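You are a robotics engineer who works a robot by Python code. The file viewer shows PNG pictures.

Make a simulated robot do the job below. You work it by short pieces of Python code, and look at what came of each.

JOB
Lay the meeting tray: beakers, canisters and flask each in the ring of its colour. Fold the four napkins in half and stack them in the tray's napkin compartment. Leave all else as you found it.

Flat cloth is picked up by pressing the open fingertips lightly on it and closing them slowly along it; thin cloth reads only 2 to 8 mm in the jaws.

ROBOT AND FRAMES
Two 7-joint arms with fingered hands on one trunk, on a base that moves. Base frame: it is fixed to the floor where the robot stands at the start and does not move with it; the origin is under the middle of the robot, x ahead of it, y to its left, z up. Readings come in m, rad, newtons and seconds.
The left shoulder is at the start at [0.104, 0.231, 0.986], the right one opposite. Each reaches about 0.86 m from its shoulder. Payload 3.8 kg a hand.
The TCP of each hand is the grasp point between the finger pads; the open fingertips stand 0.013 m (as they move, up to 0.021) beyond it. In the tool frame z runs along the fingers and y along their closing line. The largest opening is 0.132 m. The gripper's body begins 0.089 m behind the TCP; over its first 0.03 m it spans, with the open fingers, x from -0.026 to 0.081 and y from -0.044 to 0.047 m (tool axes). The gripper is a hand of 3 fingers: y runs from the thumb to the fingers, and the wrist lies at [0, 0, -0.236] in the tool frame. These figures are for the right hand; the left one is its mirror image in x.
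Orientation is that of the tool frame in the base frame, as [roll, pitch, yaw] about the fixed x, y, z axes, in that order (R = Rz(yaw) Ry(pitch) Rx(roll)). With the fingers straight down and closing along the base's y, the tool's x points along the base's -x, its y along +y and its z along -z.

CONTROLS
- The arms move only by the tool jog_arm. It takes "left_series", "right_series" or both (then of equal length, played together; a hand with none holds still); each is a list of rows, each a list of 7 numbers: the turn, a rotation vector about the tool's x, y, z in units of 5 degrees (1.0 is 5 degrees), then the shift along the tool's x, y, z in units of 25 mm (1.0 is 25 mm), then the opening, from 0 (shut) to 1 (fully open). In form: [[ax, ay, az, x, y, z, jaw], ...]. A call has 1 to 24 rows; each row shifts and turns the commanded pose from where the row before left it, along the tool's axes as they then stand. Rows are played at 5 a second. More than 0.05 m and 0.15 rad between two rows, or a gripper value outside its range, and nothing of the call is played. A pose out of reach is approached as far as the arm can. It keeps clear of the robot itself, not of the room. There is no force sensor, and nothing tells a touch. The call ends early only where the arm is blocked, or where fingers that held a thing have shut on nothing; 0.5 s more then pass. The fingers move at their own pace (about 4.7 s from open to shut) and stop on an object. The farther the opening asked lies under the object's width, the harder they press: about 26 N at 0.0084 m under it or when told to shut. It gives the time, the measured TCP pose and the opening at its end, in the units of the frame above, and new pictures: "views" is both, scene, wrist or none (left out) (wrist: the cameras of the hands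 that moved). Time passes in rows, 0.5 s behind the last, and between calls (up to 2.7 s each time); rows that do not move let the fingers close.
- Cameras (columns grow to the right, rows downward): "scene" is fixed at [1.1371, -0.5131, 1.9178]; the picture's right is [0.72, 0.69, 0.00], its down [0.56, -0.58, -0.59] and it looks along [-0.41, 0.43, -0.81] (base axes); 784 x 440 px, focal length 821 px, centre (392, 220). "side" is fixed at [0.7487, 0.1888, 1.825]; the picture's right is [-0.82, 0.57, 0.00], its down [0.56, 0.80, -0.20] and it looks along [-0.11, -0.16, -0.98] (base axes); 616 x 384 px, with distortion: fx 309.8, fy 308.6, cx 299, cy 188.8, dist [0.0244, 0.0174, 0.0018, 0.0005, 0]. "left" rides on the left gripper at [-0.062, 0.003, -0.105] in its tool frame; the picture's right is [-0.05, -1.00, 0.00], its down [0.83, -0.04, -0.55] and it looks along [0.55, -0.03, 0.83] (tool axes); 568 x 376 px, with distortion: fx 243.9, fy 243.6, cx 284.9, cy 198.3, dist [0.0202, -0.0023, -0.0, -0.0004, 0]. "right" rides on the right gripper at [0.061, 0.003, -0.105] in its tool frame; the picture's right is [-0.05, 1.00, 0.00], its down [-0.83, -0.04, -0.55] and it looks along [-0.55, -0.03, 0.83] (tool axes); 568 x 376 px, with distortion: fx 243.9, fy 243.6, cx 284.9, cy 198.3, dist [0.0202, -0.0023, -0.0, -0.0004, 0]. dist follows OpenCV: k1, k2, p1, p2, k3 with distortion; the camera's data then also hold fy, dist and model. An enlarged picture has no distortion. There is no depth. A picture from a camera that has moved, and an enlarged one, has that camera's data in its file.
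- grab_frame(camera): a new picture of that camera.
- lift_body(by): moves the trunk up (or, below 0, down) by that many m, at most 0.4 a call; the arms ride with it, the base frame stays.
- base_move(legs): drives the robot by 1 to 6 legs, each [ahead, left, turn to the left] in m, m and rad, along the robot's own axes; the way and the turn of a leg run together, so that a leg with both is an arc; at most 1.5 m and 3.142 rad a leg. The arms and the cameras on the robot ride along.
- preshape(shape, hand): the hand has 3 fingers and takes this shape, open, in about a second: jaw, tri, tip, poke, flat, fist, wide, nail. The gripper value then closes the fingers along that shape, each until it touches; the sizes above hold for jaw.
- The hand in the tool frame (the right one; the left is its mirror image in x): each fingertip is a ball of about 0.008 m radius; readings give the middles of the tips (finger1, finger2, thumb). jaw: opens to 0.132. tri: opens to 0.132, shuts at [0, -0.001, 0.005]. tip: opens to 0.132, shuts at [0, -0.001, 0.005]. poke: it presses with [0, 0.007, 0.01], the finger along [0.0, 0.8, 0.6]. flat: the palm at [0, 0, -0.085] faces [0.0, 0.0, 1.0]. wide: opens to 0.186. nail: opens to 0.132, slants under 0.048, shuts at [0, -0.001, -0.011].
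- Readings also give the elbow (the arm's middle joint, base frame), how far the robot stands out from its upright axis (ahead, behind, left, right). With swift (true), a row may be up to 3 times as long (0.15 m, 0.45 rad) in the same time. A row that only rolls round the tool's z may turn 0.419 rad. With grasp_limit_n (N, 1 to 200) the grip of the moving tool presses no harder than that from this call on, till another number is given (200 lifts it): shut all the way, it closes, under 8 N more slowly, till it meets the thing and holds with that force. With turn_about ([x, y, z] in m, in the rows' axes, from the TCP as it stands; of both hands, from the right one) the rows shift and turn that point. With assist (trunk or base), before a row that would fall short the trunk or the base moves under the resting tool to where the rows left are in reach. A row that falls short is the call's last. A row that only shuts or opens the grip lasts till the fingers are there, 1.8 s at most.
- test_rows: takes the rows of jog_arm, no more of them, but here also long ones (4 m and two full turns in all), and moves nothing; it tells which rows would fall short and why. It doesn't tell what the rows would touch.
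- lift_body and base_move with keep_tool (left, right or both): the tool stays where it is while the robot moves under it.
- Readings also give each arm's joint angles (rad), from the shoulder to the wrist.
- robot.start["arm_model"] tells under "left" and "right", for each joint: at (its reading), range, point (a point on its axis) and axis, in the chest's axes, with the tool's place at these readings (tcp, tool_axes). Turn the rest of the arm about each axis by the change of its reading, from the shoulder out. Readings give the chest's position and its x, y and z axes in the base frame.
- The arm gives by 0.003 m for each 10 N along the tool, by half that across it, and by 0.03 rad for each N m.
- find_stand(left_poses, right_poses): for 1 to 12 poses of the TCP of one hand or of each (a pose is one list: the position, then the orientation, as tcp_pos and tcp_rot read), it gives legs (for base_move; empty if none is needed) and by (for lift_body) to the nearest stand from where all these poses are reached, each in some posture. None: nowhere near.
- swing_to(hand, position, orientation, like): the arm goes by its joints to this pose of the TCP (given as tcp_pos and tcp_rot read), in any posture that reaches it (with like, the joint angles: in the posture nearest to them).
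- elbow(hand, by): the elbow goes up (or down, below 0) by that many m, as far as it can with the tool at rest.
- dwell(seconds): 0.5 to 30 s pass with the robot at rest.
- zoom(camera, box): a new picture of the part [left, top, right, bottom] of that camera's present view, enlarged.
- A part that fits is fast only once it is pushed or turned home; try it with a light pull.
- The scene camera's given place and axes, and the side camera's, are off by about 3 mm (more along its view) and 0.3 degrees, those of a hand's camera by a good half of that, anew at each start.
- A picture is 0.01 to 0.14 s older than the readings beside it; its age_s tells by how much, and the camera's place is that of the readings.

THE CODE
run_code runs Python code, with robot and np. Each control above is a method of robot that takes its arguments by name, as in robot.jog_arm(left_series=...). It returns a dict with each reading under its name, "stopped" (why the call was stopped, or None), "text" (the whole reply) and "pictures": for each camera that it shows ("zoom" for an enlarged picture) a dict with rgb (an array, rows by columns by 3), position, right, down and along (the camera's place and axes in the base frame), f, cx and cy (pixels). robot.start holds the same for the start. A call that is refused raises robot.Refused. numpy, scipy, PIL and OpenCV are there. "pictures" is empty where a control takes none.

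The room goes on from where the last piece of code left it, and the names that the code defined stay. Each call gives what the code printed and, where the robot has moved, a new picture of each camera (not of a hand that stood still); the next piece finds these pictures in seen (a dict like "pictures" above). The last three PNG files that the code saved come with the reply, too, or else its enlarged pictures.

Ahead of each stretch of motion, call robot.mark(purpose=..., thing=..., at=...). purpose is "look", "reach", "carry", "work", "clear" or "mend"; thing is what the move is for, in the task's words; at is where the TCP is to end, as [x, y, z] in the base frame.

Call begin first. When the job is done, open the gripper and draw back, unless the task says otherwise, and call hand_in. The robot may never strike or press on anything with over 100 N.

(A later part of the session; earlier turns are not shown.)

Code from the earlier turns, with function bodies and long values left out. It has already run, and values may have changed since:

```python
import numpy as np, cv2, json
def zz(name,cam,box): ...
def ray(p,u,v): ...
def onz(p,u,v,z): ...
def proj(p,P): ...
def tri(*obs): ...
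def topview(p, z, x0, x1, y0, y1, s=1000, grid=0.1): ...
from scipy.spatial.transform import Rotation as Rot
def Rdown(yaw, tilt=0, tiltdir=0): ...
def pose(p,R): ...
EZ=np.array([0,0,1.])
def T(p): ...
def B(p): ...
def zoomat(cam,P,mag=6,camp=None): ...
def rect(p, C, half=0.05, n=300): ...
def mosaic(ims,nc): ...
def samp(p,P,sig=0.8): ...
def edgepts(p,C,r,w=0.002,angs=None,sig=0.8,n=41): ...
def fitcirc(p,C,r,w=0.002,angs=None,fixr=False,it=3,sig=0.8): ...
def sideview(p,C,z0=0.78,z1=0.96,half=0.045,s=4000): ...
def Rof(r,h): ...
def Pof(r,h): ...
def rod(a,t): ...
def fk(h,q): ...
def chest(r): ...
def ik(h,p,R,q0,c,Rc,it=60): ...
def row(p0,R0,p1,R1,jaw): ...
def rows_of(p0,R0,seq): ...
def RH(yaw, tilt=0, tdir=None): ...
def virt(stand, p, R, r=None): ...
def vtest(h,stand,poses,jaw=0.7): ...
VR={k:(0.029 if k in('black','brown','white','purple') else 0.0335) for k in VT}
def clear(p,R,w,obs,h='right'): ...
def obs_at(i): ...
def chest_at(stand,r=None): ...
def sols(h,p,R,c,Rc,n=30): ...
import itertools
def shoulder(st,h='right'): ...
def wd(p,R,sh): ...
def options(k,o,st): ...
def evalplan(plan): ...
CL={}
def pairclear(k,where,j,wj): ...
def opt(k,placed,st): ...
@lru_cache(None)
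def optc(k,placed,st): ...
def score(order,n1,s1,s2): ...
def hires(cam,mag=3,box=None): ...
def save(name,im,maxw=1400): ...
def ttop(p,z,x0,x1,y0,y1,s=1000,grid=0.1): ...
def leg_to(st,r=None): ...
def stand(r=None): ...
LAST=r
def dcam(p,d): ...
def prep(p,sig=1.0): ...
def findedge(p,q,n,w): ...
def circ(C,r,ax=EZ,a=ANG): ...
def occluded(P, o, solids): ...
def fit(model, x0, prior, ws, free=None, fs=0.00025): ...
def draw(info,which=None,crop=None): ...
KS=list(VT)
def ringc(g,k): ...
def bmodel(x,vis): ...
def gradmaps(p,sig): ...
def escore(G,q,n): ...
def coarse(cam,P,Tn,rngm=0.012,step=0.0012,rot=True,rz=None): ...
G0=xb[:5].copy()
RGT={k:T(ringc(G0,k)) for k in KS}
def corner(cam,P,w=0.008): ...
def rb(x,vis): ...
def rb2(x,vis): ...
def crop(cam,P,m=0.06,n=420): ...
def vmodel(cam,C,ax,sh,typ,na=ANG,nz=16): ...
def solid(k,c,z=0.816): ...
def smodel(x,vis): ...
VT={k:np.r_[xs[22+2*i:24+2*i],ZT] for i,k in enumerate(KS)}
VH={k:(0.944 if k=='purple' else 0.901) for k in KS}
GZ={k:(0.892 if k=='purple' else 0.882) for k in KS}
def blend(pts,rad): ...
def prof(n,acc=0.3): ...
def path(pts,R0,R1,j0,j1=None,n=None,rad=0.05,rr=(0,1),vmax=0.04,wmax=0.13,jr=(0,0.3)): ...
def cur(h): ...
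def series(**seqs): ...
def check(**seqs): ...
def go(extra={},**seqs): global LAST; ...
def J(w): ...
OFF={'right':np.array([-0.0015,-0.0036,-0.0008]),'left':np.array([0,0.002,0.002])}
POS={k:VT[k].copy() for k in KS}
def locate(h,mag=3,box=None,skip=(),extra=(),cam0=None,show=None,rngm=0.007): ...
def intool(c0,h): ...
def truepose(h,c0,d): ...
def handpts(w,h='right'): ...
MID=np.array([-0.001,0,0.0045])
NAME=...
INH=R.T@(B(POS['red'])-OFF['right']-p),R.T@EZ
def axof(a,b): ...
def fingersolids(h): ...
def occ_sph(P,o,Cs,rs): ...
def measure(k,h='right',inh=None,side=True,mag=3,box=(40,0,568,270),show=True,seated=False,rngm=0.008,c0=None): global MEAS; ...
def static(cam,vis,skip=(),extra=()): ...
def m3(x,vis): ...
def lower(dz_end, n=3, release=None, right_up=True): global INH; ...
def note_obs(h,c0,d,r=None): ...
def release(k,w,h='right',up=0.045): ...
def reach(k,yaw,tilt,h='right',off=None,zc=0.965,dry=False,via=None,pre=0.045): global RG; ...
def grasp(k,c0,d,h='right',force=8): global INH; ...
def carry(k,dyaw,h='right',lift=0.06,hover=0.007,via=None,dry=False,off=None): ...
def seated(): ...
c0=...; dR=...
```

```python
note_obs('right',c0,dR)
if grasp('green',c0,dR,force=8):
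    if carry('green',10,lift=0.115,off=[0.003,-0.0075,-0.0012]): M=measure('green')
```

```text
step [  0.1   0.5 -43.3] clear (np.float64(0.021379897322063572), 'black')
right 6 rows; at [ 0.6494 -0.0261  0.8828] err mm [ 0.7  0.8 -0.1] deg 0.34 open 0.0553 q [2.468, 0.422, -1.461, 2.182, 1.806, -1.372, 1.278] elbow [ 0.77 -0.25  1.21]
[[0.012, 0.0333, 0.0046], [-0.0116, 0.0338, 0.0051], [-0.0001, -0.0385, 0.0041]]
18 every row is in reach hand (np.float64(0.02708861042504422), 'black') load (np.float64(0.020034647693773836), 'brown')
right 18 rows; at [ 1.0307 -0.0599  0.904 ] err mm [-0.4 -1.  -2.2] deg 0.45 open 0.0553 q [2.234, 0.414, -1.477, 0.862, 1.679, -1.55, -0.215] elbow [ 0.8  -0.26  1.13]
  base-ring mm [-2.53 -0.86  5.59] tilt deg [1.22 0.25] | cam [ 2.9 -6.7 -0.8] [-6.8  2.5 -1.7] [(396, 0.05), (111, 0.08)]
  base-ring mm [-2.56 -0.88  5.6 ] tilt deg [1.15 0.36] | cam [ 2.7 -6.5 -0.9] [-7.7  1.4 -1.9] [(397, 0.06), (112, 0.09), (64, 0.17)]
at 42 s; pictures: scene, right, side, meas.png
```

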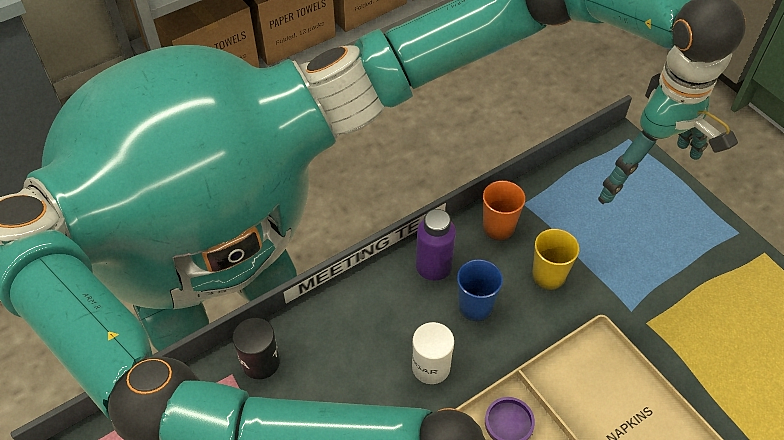

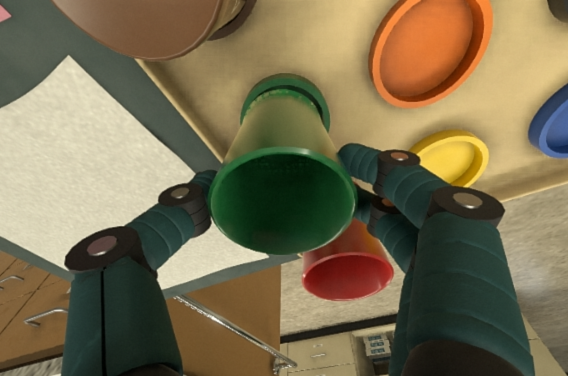

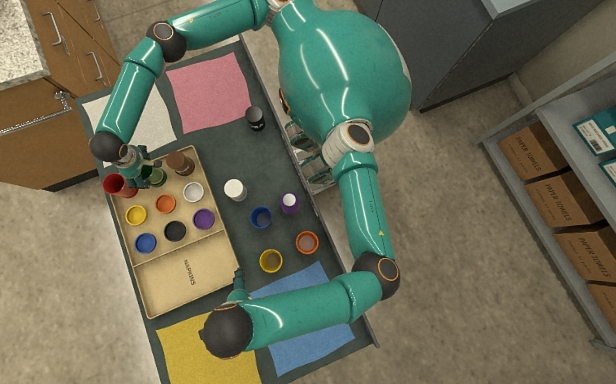

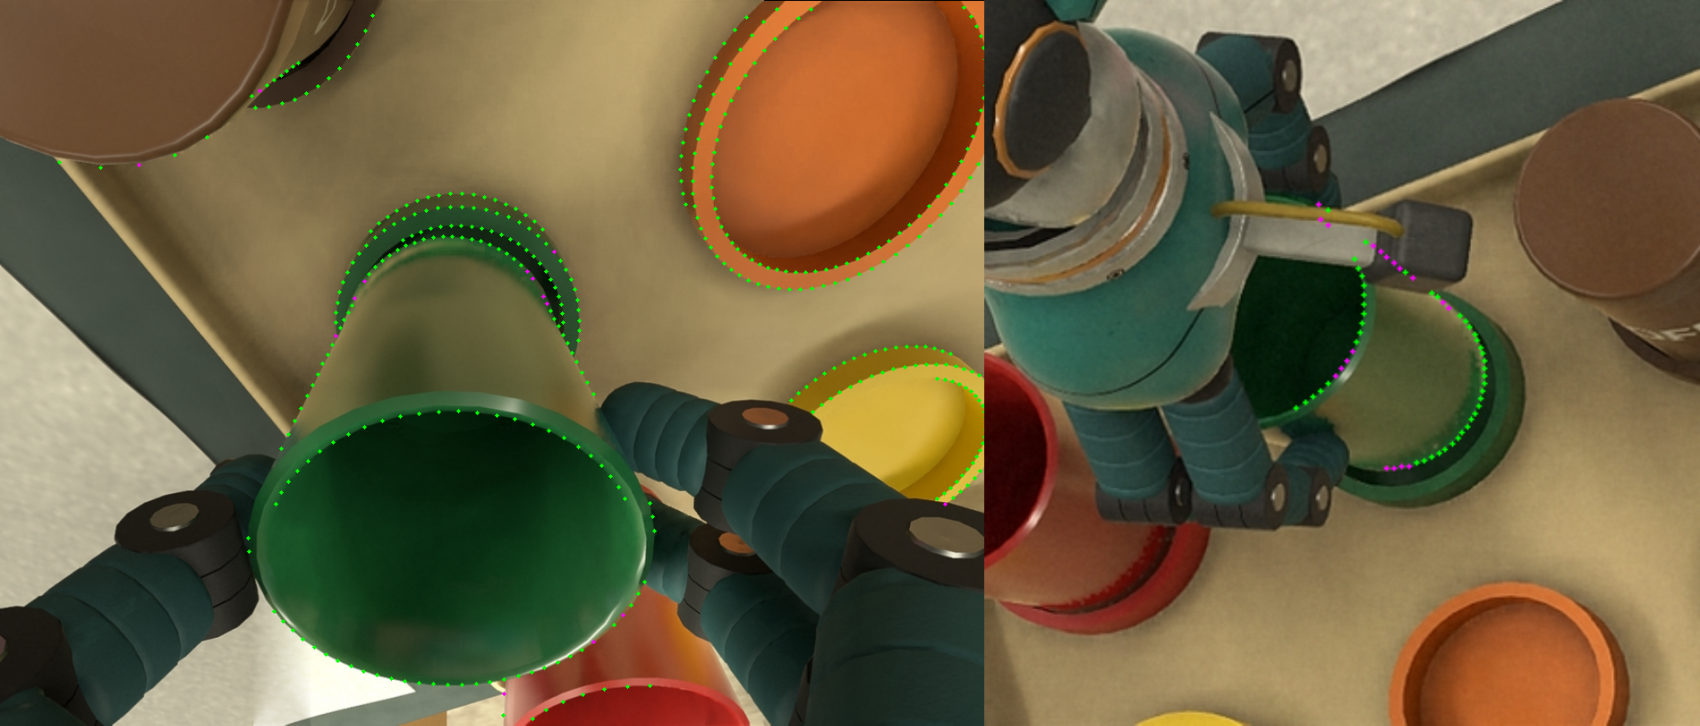

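```python
note_obs('right',MEAS['c0'],MEAS['x'])
lower(-0.0111,3)
M=measure('green',rngm=0.002,seated=True)
p,R=cur('right');print(clear(p+OFF['right'],R,0.080,{j:POS[j] for j in KS if j!='green'}))
if seated(): release('green',0.080,up=0.085)
optc.cache_clear();CL.clear()
REM=['yellow','blue','orange','black','white','purple'];DONE=['red','brown','green']
res=[]
for st in[(x,y) for x in(0.34,0.355,0.37,0.385,0.395) for y in np.arange(0.2,0.56,0.02).round(2)]:
    best=max(((lambda v:min(v)+0.3*np.mean(v))([optc(k,frozenset(DONE+list(o[:i])),st)[0] for i,k in enumerate(o)]),o) for o in itertools.permutations(REM))
    res.append((best[0],st,best[1]))
res.sort(key=lambda x:-x[0])
for sc,st,o in res[:12:3]:
    print(round(sc,4),st)
    for i,k in enumerate(o): print('   ',k,[float(round(x,4)) for x in optc(k,frozenset(DONE+list(o[:i])),st)])
```

```text
move mm [  1.26   0.47 -16.69] turn [ 0.36 -1.15  0.  ]
right 5 rows; at [ 1.0323 -0.0596  0.8881] err mm [ 0.4 -0.1  0.8] deg 0.26 open 0.0553 q [2.208, 0.431, -1.482, 0.916, 1.648, -1.506, -0.178] elbow [ 0.8  -0.27  1.12]
  base-ring mm [  0.44  -0.69 -10.96] tilt deg [ 0.39 -0.22] | cam [ 3.1 -6.9 -1.1] [-7.   2.  -2.3] [(353, 0.06), (82, 0.06)]
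  base-ring mm [  0.44  -0.68 -10.97] tilt deg [ 0.35 -0.22] | cam [ 3.  -6.9 -1.1] [-7.1  1.7 -2.4] [(352, 0.06), (84, 0.05), (28, 0.14)]
(np.float64(0.03322831211077099), 'red')
right 4 rows; at [ 1.0316 -0.0591  0.9732] err mm [-0.7  0.5  0.1] deg 0.11 open 0.0793 q [2.323, 0.412, -1.41, 0.792, 1.674, -1.653, -0.257] elbow [ 0.79 -0.26  1.16]
0.0172 (0.355, np.float64(0.26))
    yellow [0.0199, 30.0, -30.0, -30.0, 22.0, 15.0, 0.435, 0.593]
    white [0.022, 0.0, -60.0, -60.0, 67.0, 44.0, 0.372, 0.502]
    orange [0.0217, 5.0, -40.0, -40.0, 30.0, 20.0, 0.375, 0.583]
    black [0.0121, 10.0, 90.0, 90.0, 11.0, 49.0, 0.289, 0.6]
    purple [0.0121, 20.0, -50.0, -50.0, 11.0, 20.0, 0.287, 0.478]
    blue [0.0143, 30.0, -20.0, -20.0, 78.0, 10.0, 0.301, 0.597]
0.016 (0.355, np.float64(0.22))
    white [0.022, 0.0, -60.0, -60.0, 67.0, 44.0, 0.38, 0.504]
    black [0.0104, 20.0, 90.0, 90.0, 10.0, 46.0, 0.288, 0.6]
    purple [0.022, 0.0, -30.0, -30.0, 25.0, 23.0, 0.307, 0.522]
    blue [0.0205, 30.0, -10.0, -10.0, 32.0, 23.0, 0.312, 0.597]
    yellow [0.0145, 30.0, 40.0, 40.0, 20.0, 11.0, 0.368, 0.603]
    orange [0.0217, 5.0, 40.0, 40.0, 22.0, 17.0, 0.387, 0.583]
0.0155 (0.34, np.float64(0.24))
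    white [0.022, 0.0, -60.0, -60.0, 67.0, 44.0, 0.39, 0.517]
    orange [0.0215, 10.0, -60.0, -60.0, 21.0, 16.0, 0.416, 0.595]
    yellow [0.0143, 30.0, -20.0, -20.0, 38.0, 10.0, 0.44, 0.599]
    black [0.0112, 10.0, 90.0, 70.0, 11.0, 44.0, 0.288, 0.604]
    purple [0.022, 0.0, -30.0, -30.0, 25.0, 23.0, 0.306, 0.532]
    blue [0.0104, 30.0, -10.0, -10.0, 77.0, 7.0, 0.307, 0.607]
0.0152 (0.37, np.float64(0.22))
    white [0.022, 0.0, -60.0, -60.0, 67.0, 44.0, 0.366, 0.489]
    black [0.0098, 25.0, 90.0, 90.0, 10.0, 42.0, 0.289, 0.583]
    purple [0.0192, 0.0, -30.0, -30.0, 25.0, 23.0, 0.297, 0.508]
    blue [0.0205, 30.0, -20.0, -20.0, 27.0, 23.0, 0.321, 0.593]
    yellow [0.0158, 25.0, 40.0, 40.0, 24.0, 13.0, 0.376, 0.602]
    orange [0.022, 0.0, 40.0, 40.0, 22.0, 16.0, 0.398, 0.585]
at 46 s; pictures: scene, right, side, meas.png
```

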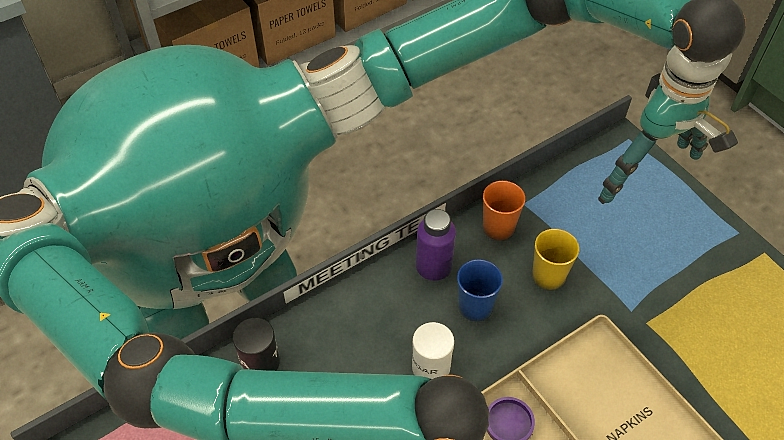

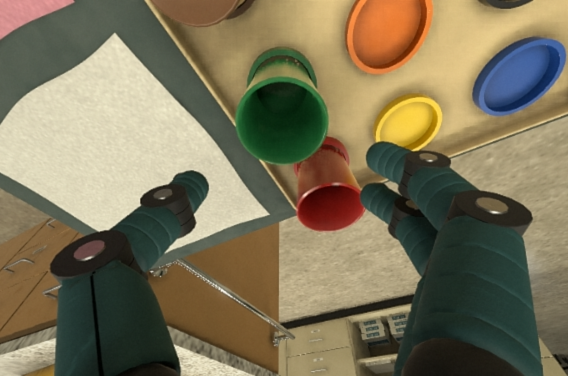

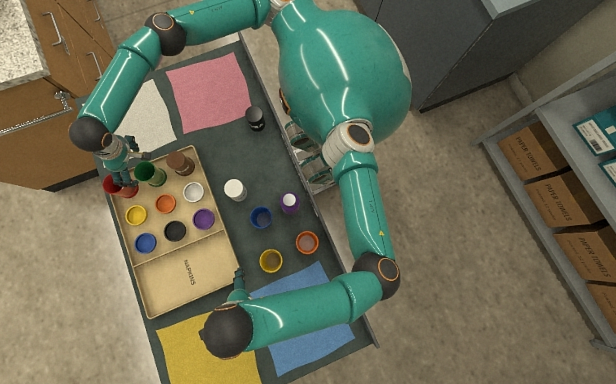

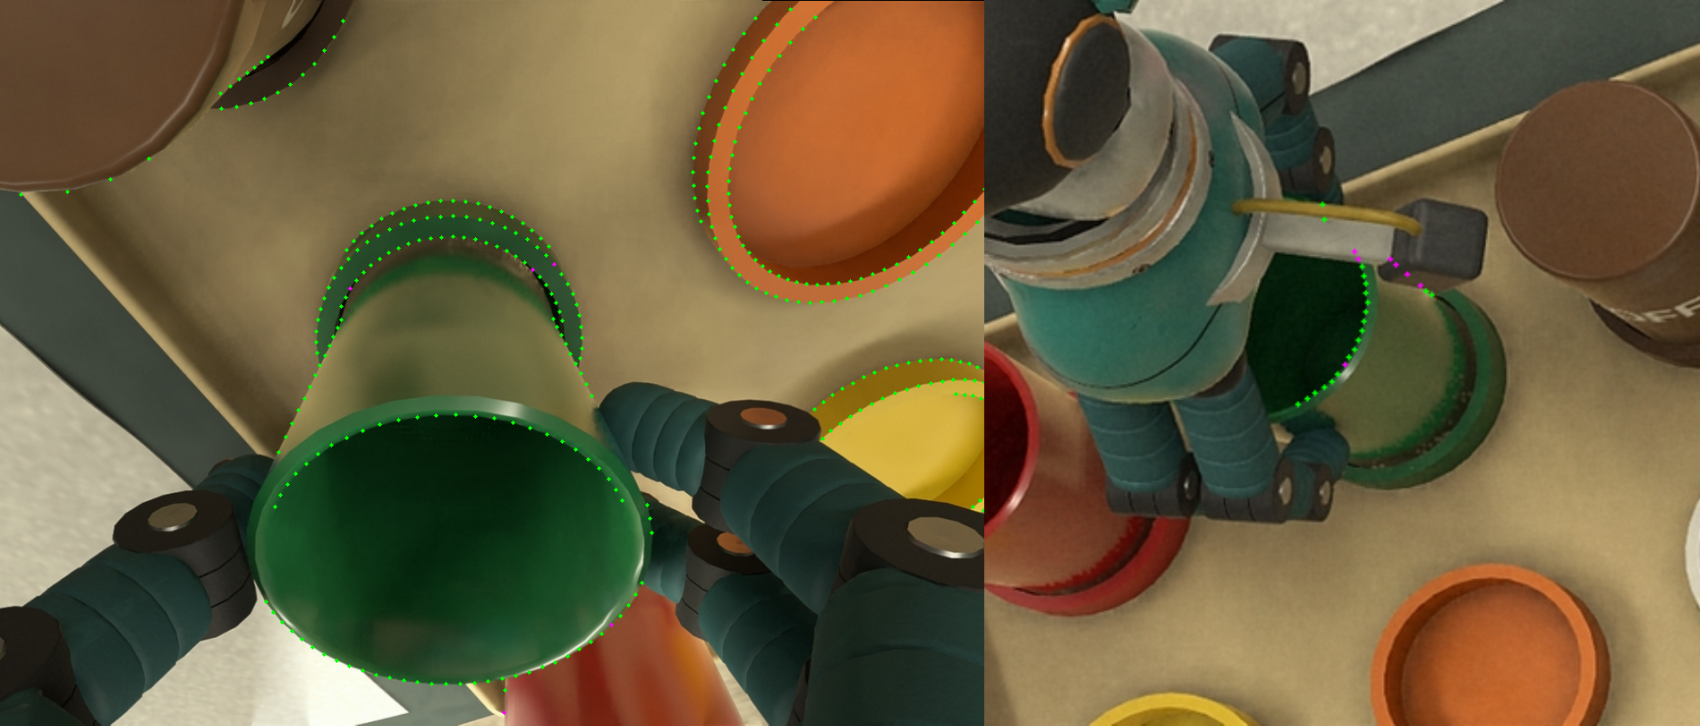

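```python
REM=['yellow','blue','orange','white','purple'];res=[]
for st in[(x,y) for x in(0.37,0.385,0.395) for y in np.arange(0.06,0.26,0.02).round(2)]:
    for o in itertools.permutations(REM):
        v=[optc(k,frozenset(DONE+list(o[:i])),st)[0] for i,k in enumerate(o)];res.append((min(v)+0.3*np.mean(v),st,o))
res.sort(key=lambda x:-x[0]);seen_=set()
for sc,st,o in res:
    if o in seen_ or o[0] not in('yellow','blue'): continue
    seen_.add(o);print(round(sc,4),st)
    for i,k in enumerate(o): print('   ',k,[float(round(x,4)) for x in optc(k,frozenset(DONE+list(o[:i])),st)])
    if len(seen_)>4:break
st=(0.39,0.18);o=['yellow','blue','orange','white','purple']
for i,k in enumerate(o): print('*   ',k,[float(round(x,4)) for x in optc(k,frozenset(DONE+list(o[:i])),st)])
for y in(0.38,0.44,0.5): print(y,optc('black',frozenset(DONE+REM),(0.39,y)))
```

```text
0.0269 (0.395, np.float64(0.12))
    yellow [0.0205, 25.0, -30.0, -30.0, 30.0, 16.0, 0.539, 0.597]
    orange [0.022, 0.0, -40.0, -40.0, 30.0, 19.0, 0.476, 0.576]
    white [0.022, 0.0, -40.0, -40.0, 52.0, 20.0, 0.383, 0.483]
    purple [0.022, 0.0, -30.0, -30.0, 25.0, 23.0, 0.359, 0.521]
    blue [0.0205, 30.0, 50.0, 50.0, 97.0, 17.0, 0.304, 0.595]
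0.0269 (0.395, np.float64(0.12))
    yellow [0.0205, 25.0, -30.0, -30.0, 30.0, 16.0, 0.539, 0.597]
    orange [0.022, 0.0, -40.0, -40.0, 30.0, 19.0, 0.476, 0.576]
    purple [0.022, 0.0, -30.0, -30.0, 25.0, 71.0, 0.359, 0.521]
    blue [0.0205, 30.0, 50.0, 50.0, 27.0, 17.0, 0.304, 0.595]
    white [0.022, 0.0, 50.0, 50.0, 70.0, 21.0, 0.383, 0.483]
0.0269 (0.395, np.float64(0.12))
    yellow [0.0205, 25.0, -30.0, -30.0, 30.0, 16.0, 0.539, 0.597]
    orange [0.022, 0.0, -40.0, -40.0, 30.0, 19.0, 0.476, 0.576]
    purple [0.022, 0.0, -30.0, -30.0, 25.0, 71.0, 0.359, 0.521]
    white [0.022, 0.0, 50.0, 50.0, 30.0, 21.0, 0.383, 0.483]
    blue [0.0205, 30.0, 50.0, 50.0, 97.0, 17.0, 0.304, 0.595]
0.0269 (0.395, np.float64(0.12))
    yellow [0.0205, 25.0, -30.0, -30.0, 30.0, 16.0, 0.539, 0.597]
    white [0.022, 0.0, -60.0, -60.0, 67.0, 44.0, 0.383, 0.483]
    orange [0.022, 0.0, -40.0, -40.0, 30.0, 19.0, 0.476, 0.576]
    purple [0.022, 0.0, -30.0, -30.0, 25.0, 23.0, 0.359, 0.521]
    blue [0.0205, 30.0, 50.0, 50.0, 97.0, 17.0, 0.304, 0.595]
0.0269 (0.395, np.float64(0.12))
    yellow [0.0205, 25.0, -30.0, -30.0, 30.0, 16.0, 0.539, 0.597]
    white [0.022, 0.0, -60.0, -60.0, 67.0, 44.0, 0.383, 0.483]
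    purple [0.022, 0.0, -30.0, -30.0, 25.0, 23.0, 0.359, 0.521]
    blue [0.0205, 30.0, 50.0, 50.0, 60.0, 17.0, 0.304, 0.595]
    orange [0.022, 0.0, -40.0, -40.0, 30.0, 19.0, 0.476, 0.576]
*    yellow [0.0205, 25.0, -30.0, -30.0, 30.0, 16.0, 0.487, 0.586]
*    blue [0.0064, 20.0, -30.0, -10.0, 7.0, 6.0, 0.366, 0.609]
*    orange [0.022, 0.0, -40.0, -40.0, 30.0, 19.0, 0.423, 0.569]
*    white [0.022, 0.0, -40.0, -40.0, 72.0, 20.0, 0.36, 0.474]
*    purple [0.022, 0.0, -60.0, -60.0, 30.0, 45.0, 0.313, 0.502]
0.38 (np.float64(0.022), 0, -40, -40, 26, 20, np.float64(0.324), np.float64(0.564))
0.44 (np.float64(0.022), 0, -40, -40, 26, 20, np.float64(0.375), np.float64(0.57))
0.5 (np.float64(0.022), 0, -40, -40, 26, 20, np.float64(0.428), np.float64(0.582))
at 46 s; pictures: none, as the robot has not moved
```

```python
robot.mark(purpose='reach',thing='yellow beaker',at=B([VT['yellow'][0],VT['yellow'][1],0.882]).tolist())
LAST=robot.base_move(legs=[leg_to((0.392,0.13,0))]);print(LAST['stopped'],stand())
o={j:POS[j] for j in KS if j!='yellow'}
print([(y,round(1000*clear(B([*POS['yellow'][:2],0.882]),RH(y,26),0.088,o)[0]),round(1000*clear(B([*RGT['yellow'][:2],0.887]),RH(y,26),0.08,o)[0]),round(wd(B([*RGT['yellow'][:2],0.91]),RH(y,26),shoulder(stand())),3)) for y in range(-40,61,10)])
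if reach('yellow',30,26,off=[0.004,-0.002,-0.001],zc=0.98): c0,cR,dR=locate('right',3,(60,0,540,300),show='t1')
```

```text
None (0.3903, 0.1301, 0.37)
[(-40, 30, 22, np.float64(0.608)), (-30, 29, 15, np.float64(0.594)), (-20, 25, 10, np.float64(0.582)), (-10, 25, 6, np.float64(0.573)), (0, 25, 2, np.float64(0.567)), (10, 25, 1, np.float64(0.565)), (20, 25, 2, np.float64(0.566)), (30, 25, 6, np.float64(0.571)), (40, 23, 13, np.float64(0.58)), (50, 17, 19, np.float64(0.591)), (60, 13, 27, np.float64(0.605))]
14 every row is in reach path clear (np.float64(0.016572236515682306), 'yellow')
right 14 rows; at [0.7766 0.3332 0.9277] err mm [ 0.   0.3 -0.3] deg 0.18 open 0.0874 q [2.393, 0.302, -1.379, 1.772, 1.401, -1.391, -0.052] elbow [ 0.77 -0.    1.17]
cam right shift(table) mm [ 6.39 -2.02 -1.07] rot mrad [ -6.8 -10.2  -4.8] n 117 med 0.054 in 0.99
at 52 s; pictures: scene, right, left, side, t1.png
```

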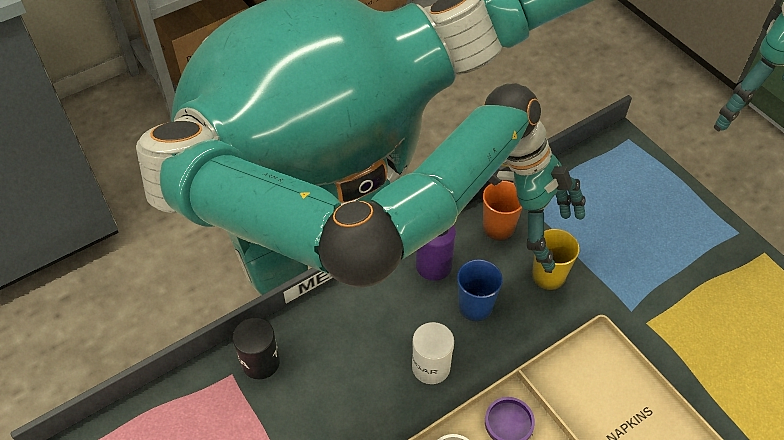

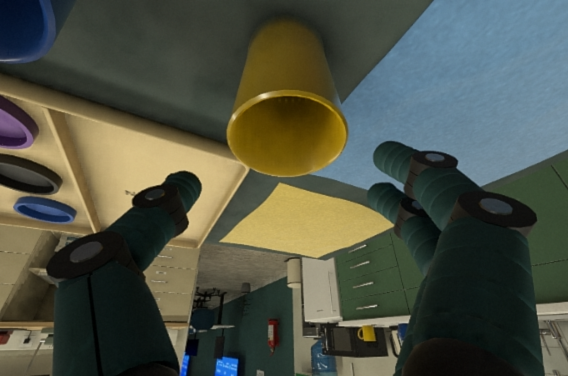

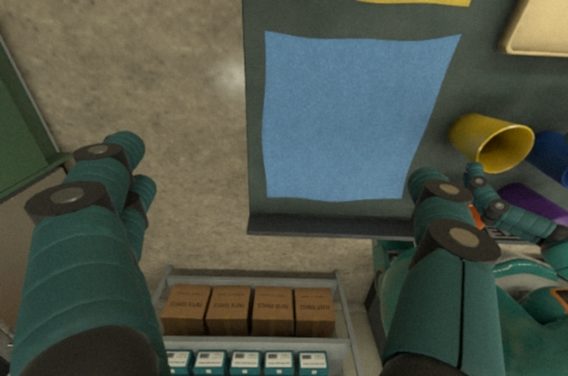

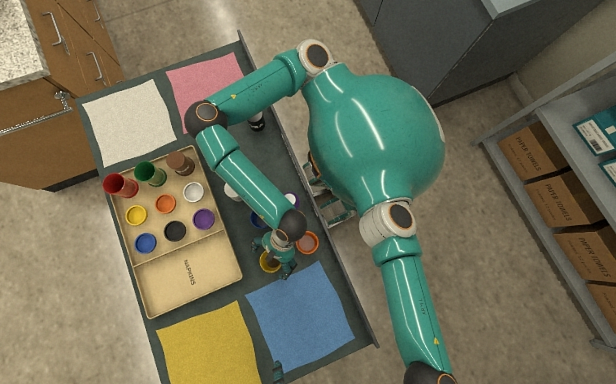

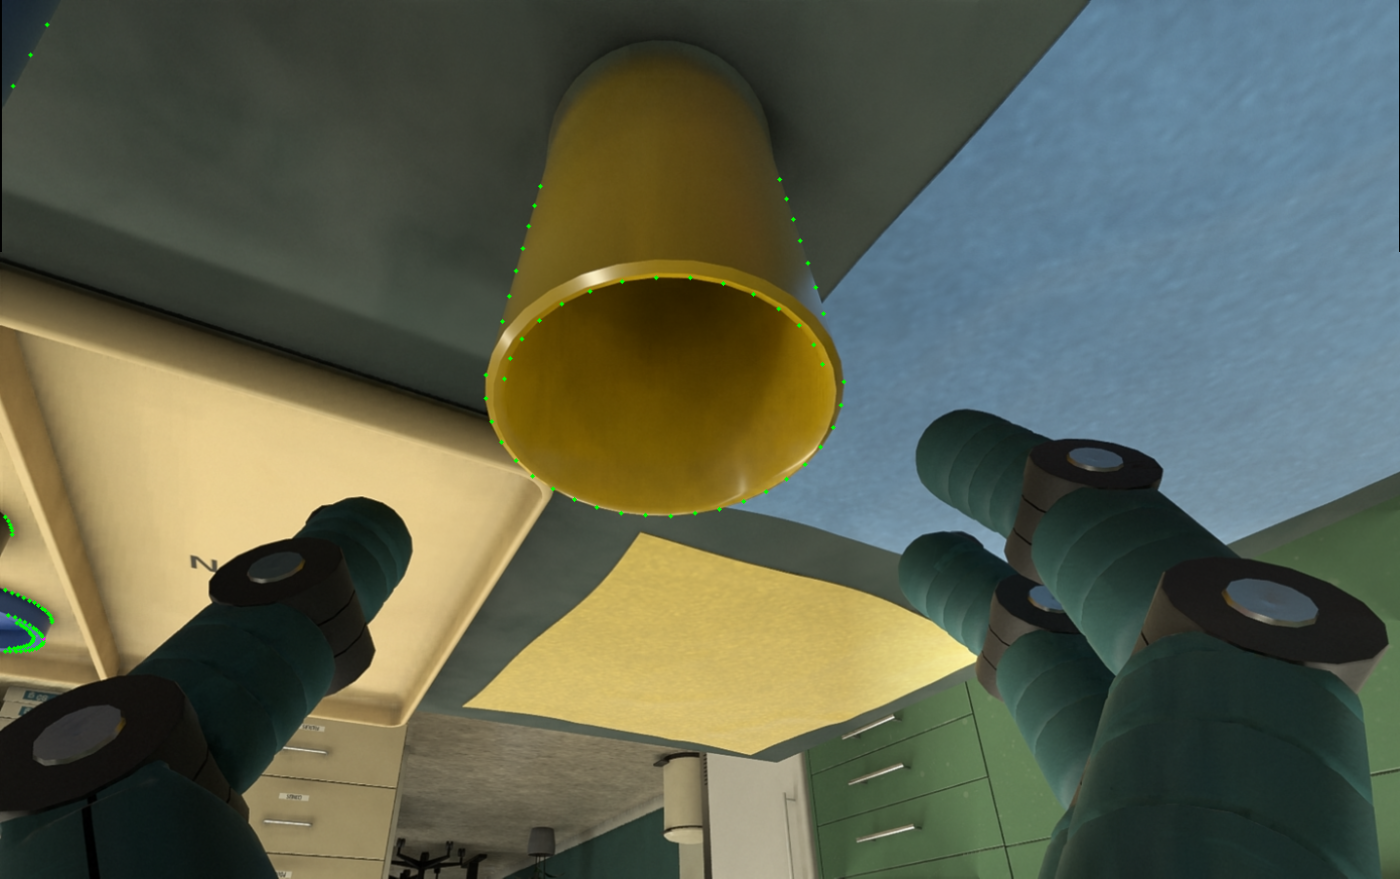

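```python
note_obs('right',c0,dR)
if grasp('yellow',c0,dR,force=8):
    if carry('yellow',18,lift=0.065,hover=0.009,off=[0.004,-0.008,-0.0015]): M=measure('yellow')
```

```text
step [ -3.3   0.6 -45.2] clear (np.float64(0.0255036873510655), 'orange')
right 6 rows; at [0.7735 0.334  0.8825] err mm [0.2 0.1 0. ] deg 0.19 open 0.0557 q [2.332, 0.274, -1.452, 1.796, 1.318, -1.333, 0.0] elbow [0.78 0.   1.15]
[[0.0121, 0.0348, 0.0045], [-0.0121, 0.0343, 0.0054], [-0.0001, -0.0378, 0.0044]]
17 every row is in reach hand (np.float64(0.02734134638382444), 'orange') load (np.float64(0.03448578755684191), 'red')
right 17 rows; at [1.1263 0.0348 0.9068] err mm [ 0.4  0.8 -1.8] deg 0.34 open 0.0555 q [2.011, 0.791, -1.258, 0.929, 1.724, -1.216, -1.847] elbow [ 0.8  -0.18  1.09]
  base-ring mm [-2.12 -1.73  7.1 ] tilt deg [ 0.3  -0.56] | cam [ 1.9 -9.7 -1.6] [-11.7  -3.5  -1.8] [(376, 0.06), (116, 0.13)]
  base-ring mm [-2.03 -1.6   7.12] tilt deg [ 0.46 -0.72] | cam [ 2.2 -9.7 -1.6] [-11.9  -2.4  -1.3] [(378, 0.06), (112, 0.11), (72, 0.2)]
at 59 s; pictures: scene, right, side, meas.png
```

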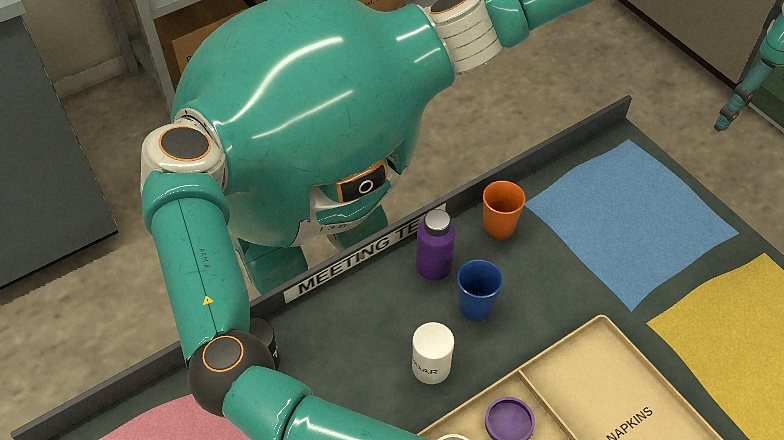

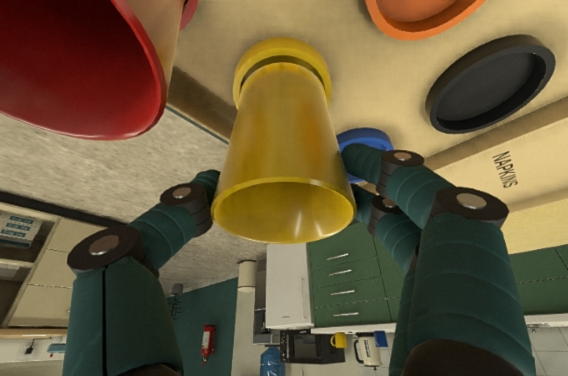

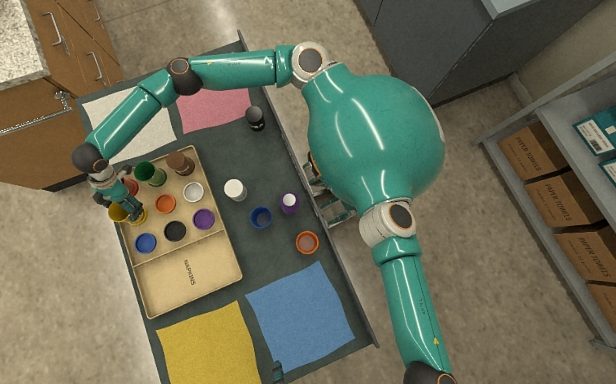

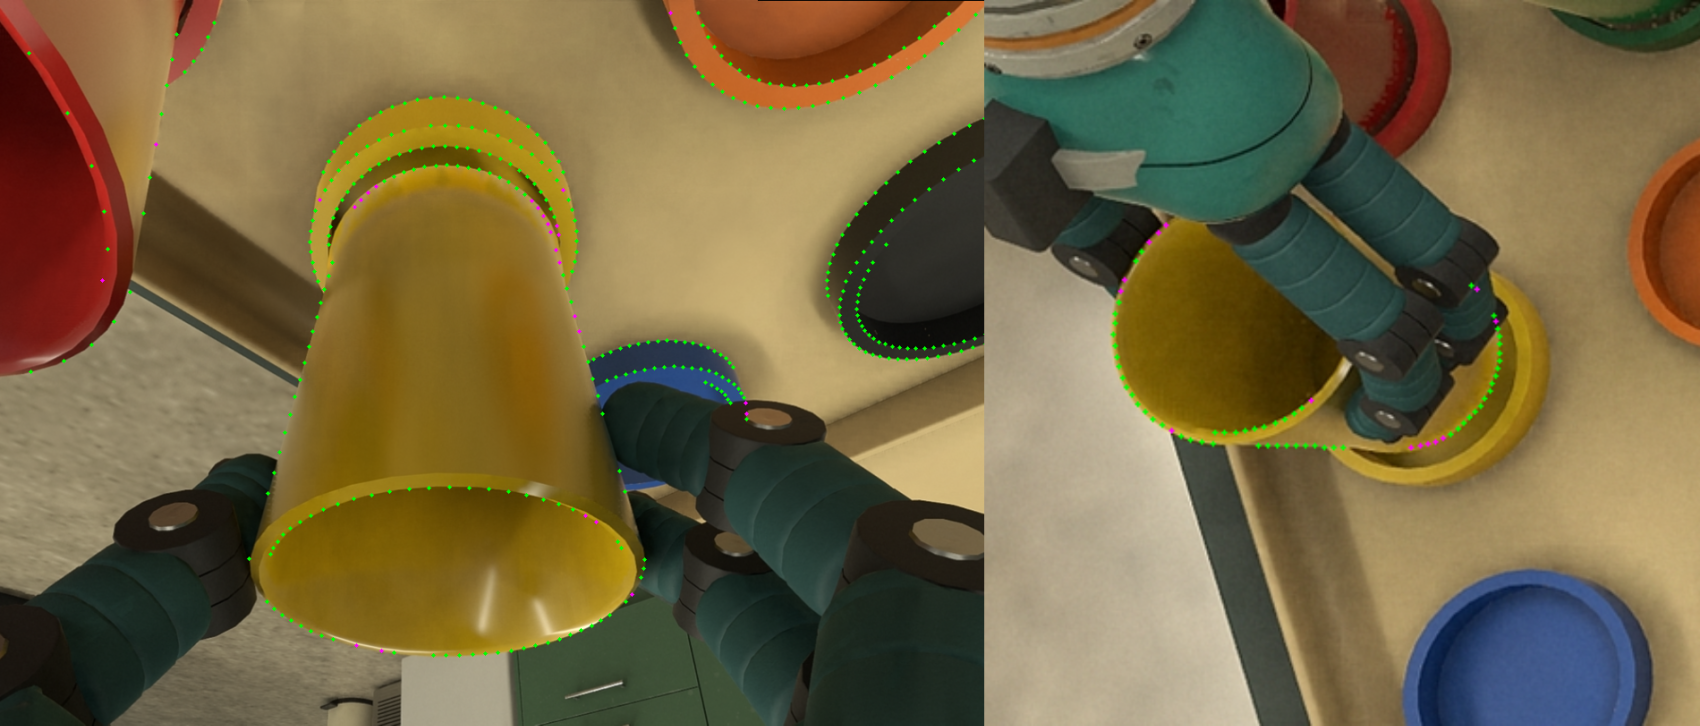

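```python
note_obs('right',MEAS['c0'],MEAS['x'])
lower(-0.0111,3)
M=measure('yellow',rngm=0.002,seated=True)
p,R=cur('right');print(clear(p+OFF['right'],R,0.080,{j:POS[j] for j in KS if j!='yellow'}))
if seated():
    release('yellow',0.080)
    if reach('orange',25,3,off=[0.006,-0.001,-0.001],zc=0.98,via=[(0.85,0.29)]): c0,cR,dR=locate('right',3,(0,0,568,300),show='t1')
```

```text
move mm [  1.5    2.41 -18.21] turn [-0.72 -0.46  0.  ]
right 5 rows; at [1.1274 0.0365 0.8886] err mm [-0.3 -0.7  0. ] deg 0.35 open 0.0555 q [1.988, 0.775, -1.264, 0.927, 1.702, -1.192, -1.843] elbow [ 0.8  -0.18  1.09]
  base-ring mm [  0.09  -0.41 -11.18] tilt deg [-0.22  0.01] | cam [ 2.  -9.6 -1.6] [-11.7  -4.1  -2.1] [(316, 0.06), (83, 0.07)]
  base-ring mm [  0.06  -0.34 -11.1 ] tilt deg [ 0.01 -0.14] | cam [ 2.  -9.6 -1.4] [-12.1  -3.9  -2. ] [(317, 0.06), (86, 0.1), (50, 0.28)]
(np.float64(0.015851110750309313), 'red')
right 4 rows; at [1.1269 0.0362 0.9337] err mm [-0.5 -0.3  0.1] deg 0.0 open 0.0789 q [2.066, 0.782, -1.279, 0.895, 1.747, -1.255, -1.852] elbow [ 0.79 -0.18  1.11]
20 every row is in reach path clear (np.float64(0.018997756022345054), 'orange')
right 20 rows; at [0.6584 0.3271 0.9268] err mm [ 0.5  0.9 -1.2] deg 0.35 open 0.0872 q [2.496, 0.176, -1.342, 1.672, 1.871, -1.433, 0.016] elbow [0.75 0.04 1.19]
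cam right shift(table) mm [ 5.64 -0.87 -0.39] rot mrad [-2.  -6.5  0.6] n 308 med 0.071 in 0.92
at 66 s; pictures: scene, right, side, meas.png, t1.png
```

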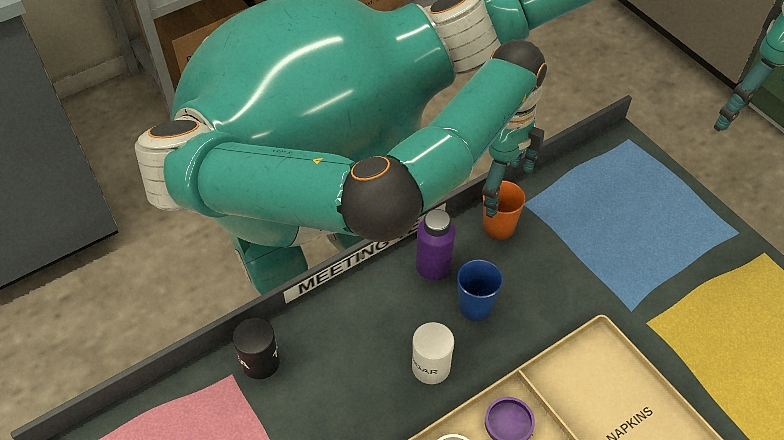

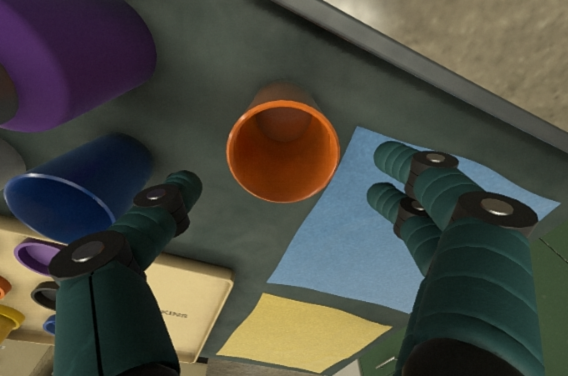

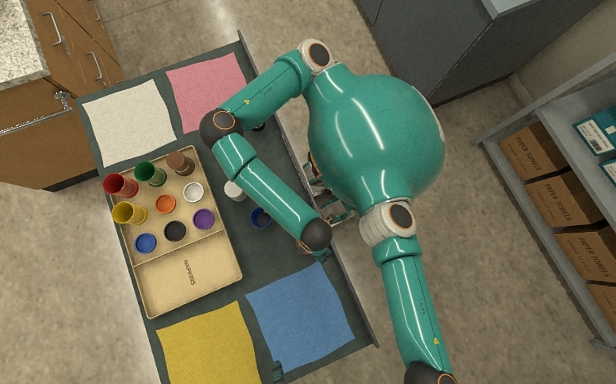

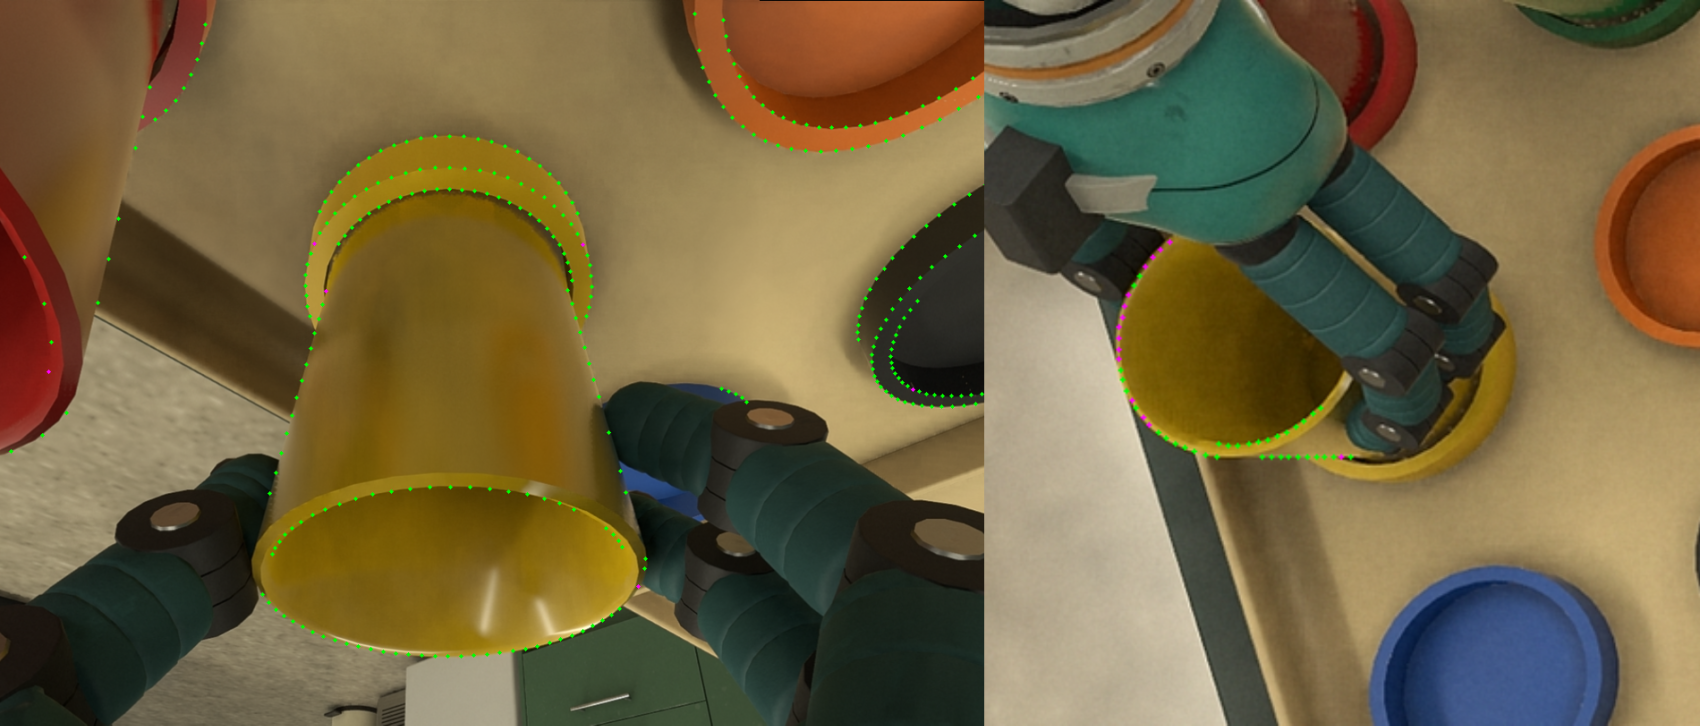

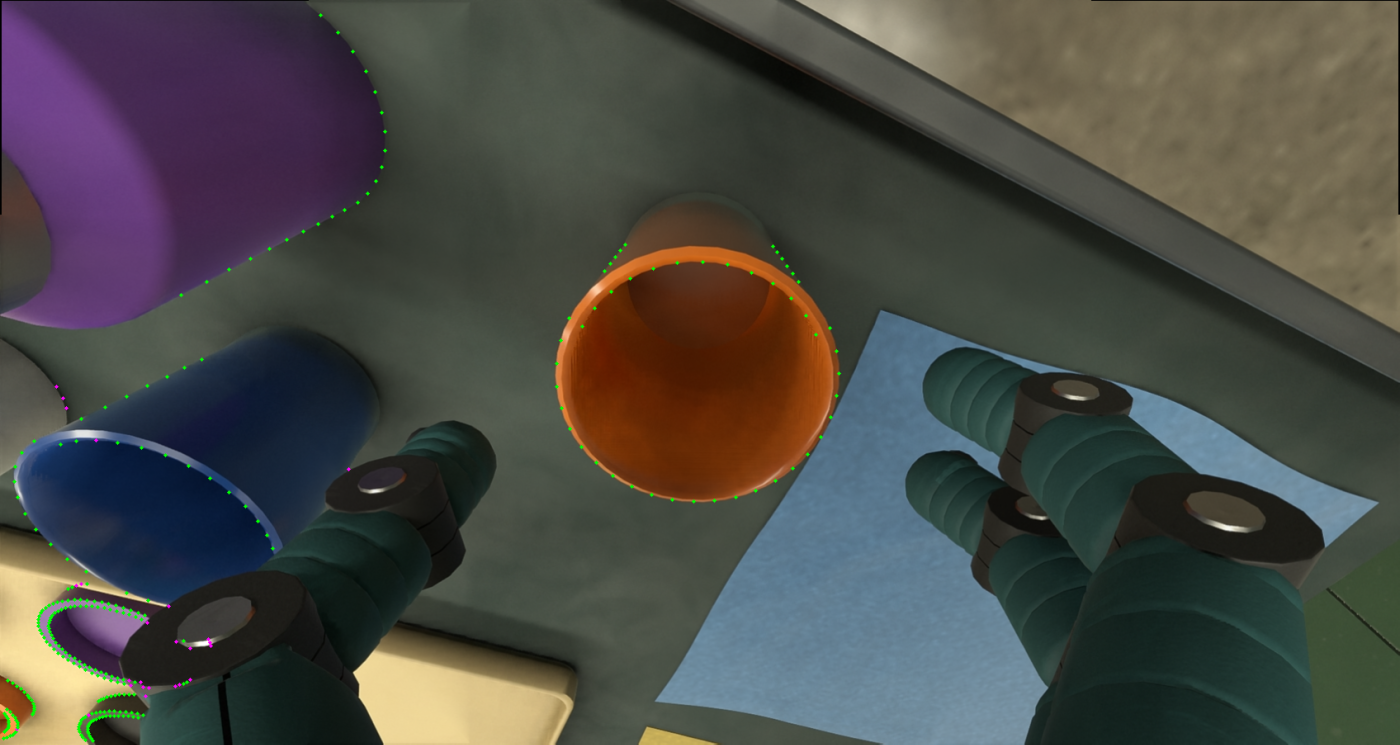

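```python
note_obs('right',c0,dR)
if grasp('orange',c0,dR,force=8):
    if carry('orange',17,lift=0.065,hover=0.009,off=[0.002,-0.0075,-0.0012],via=[(0.85,0.285)]): M=measure('orange')
```

```text
step [ -0.7  -0.8 -44.8] clear (np.float64(0.029202588652638466), 'rail')
right 6 rows; at [0.6577 0.3262 0.8822] err mm [ 0.  -0.1  0.2] deg 0.4 open 0.0547 q [2.445, 0.148, -1.421, 1.698, 1.817, -1.356, 0.045] elbow [0.75 0.05 1.17]
[[0.0121, 0.0341, 0.0049], [-0.012, 0.0326, 0.006], [0.0004, -0.0387, 0.0037]]
19 every row is in reach hand (np.float64(0.029103784429811416), 'yellow') load (np.float64(0.025298050517205004), 'yellow')
right 19 rows; at [1.0335 0.0358 0.9091] err mm [1.1 0.8 0.7] deg 0.43 open 0.0547 q [2.143, 0.749, -1.421, 1.061, 1.754, -1.567, -1.511] elbow [ 0.8  -0.16  1.13]
  base-ring mm [ 0.12 -3.43 10.81] tilt deg [1.01 1.24] | cam [ 2.  -8.3 -0.6] [-7.7  1.  -0.8] [(476, 0.06), (113, 0.1)]
  base-ring mm [ 0.03 -3.16 10.77] tilt deg [1.06 1.  ] | cam [ 2.  -8.4 -0.6] [-7.3  0.8 -0.9] [(478, 0.06), (116, 0.08), (62, 0.15)]
at 74 s; pictures: scene, right, side, meas.png
```

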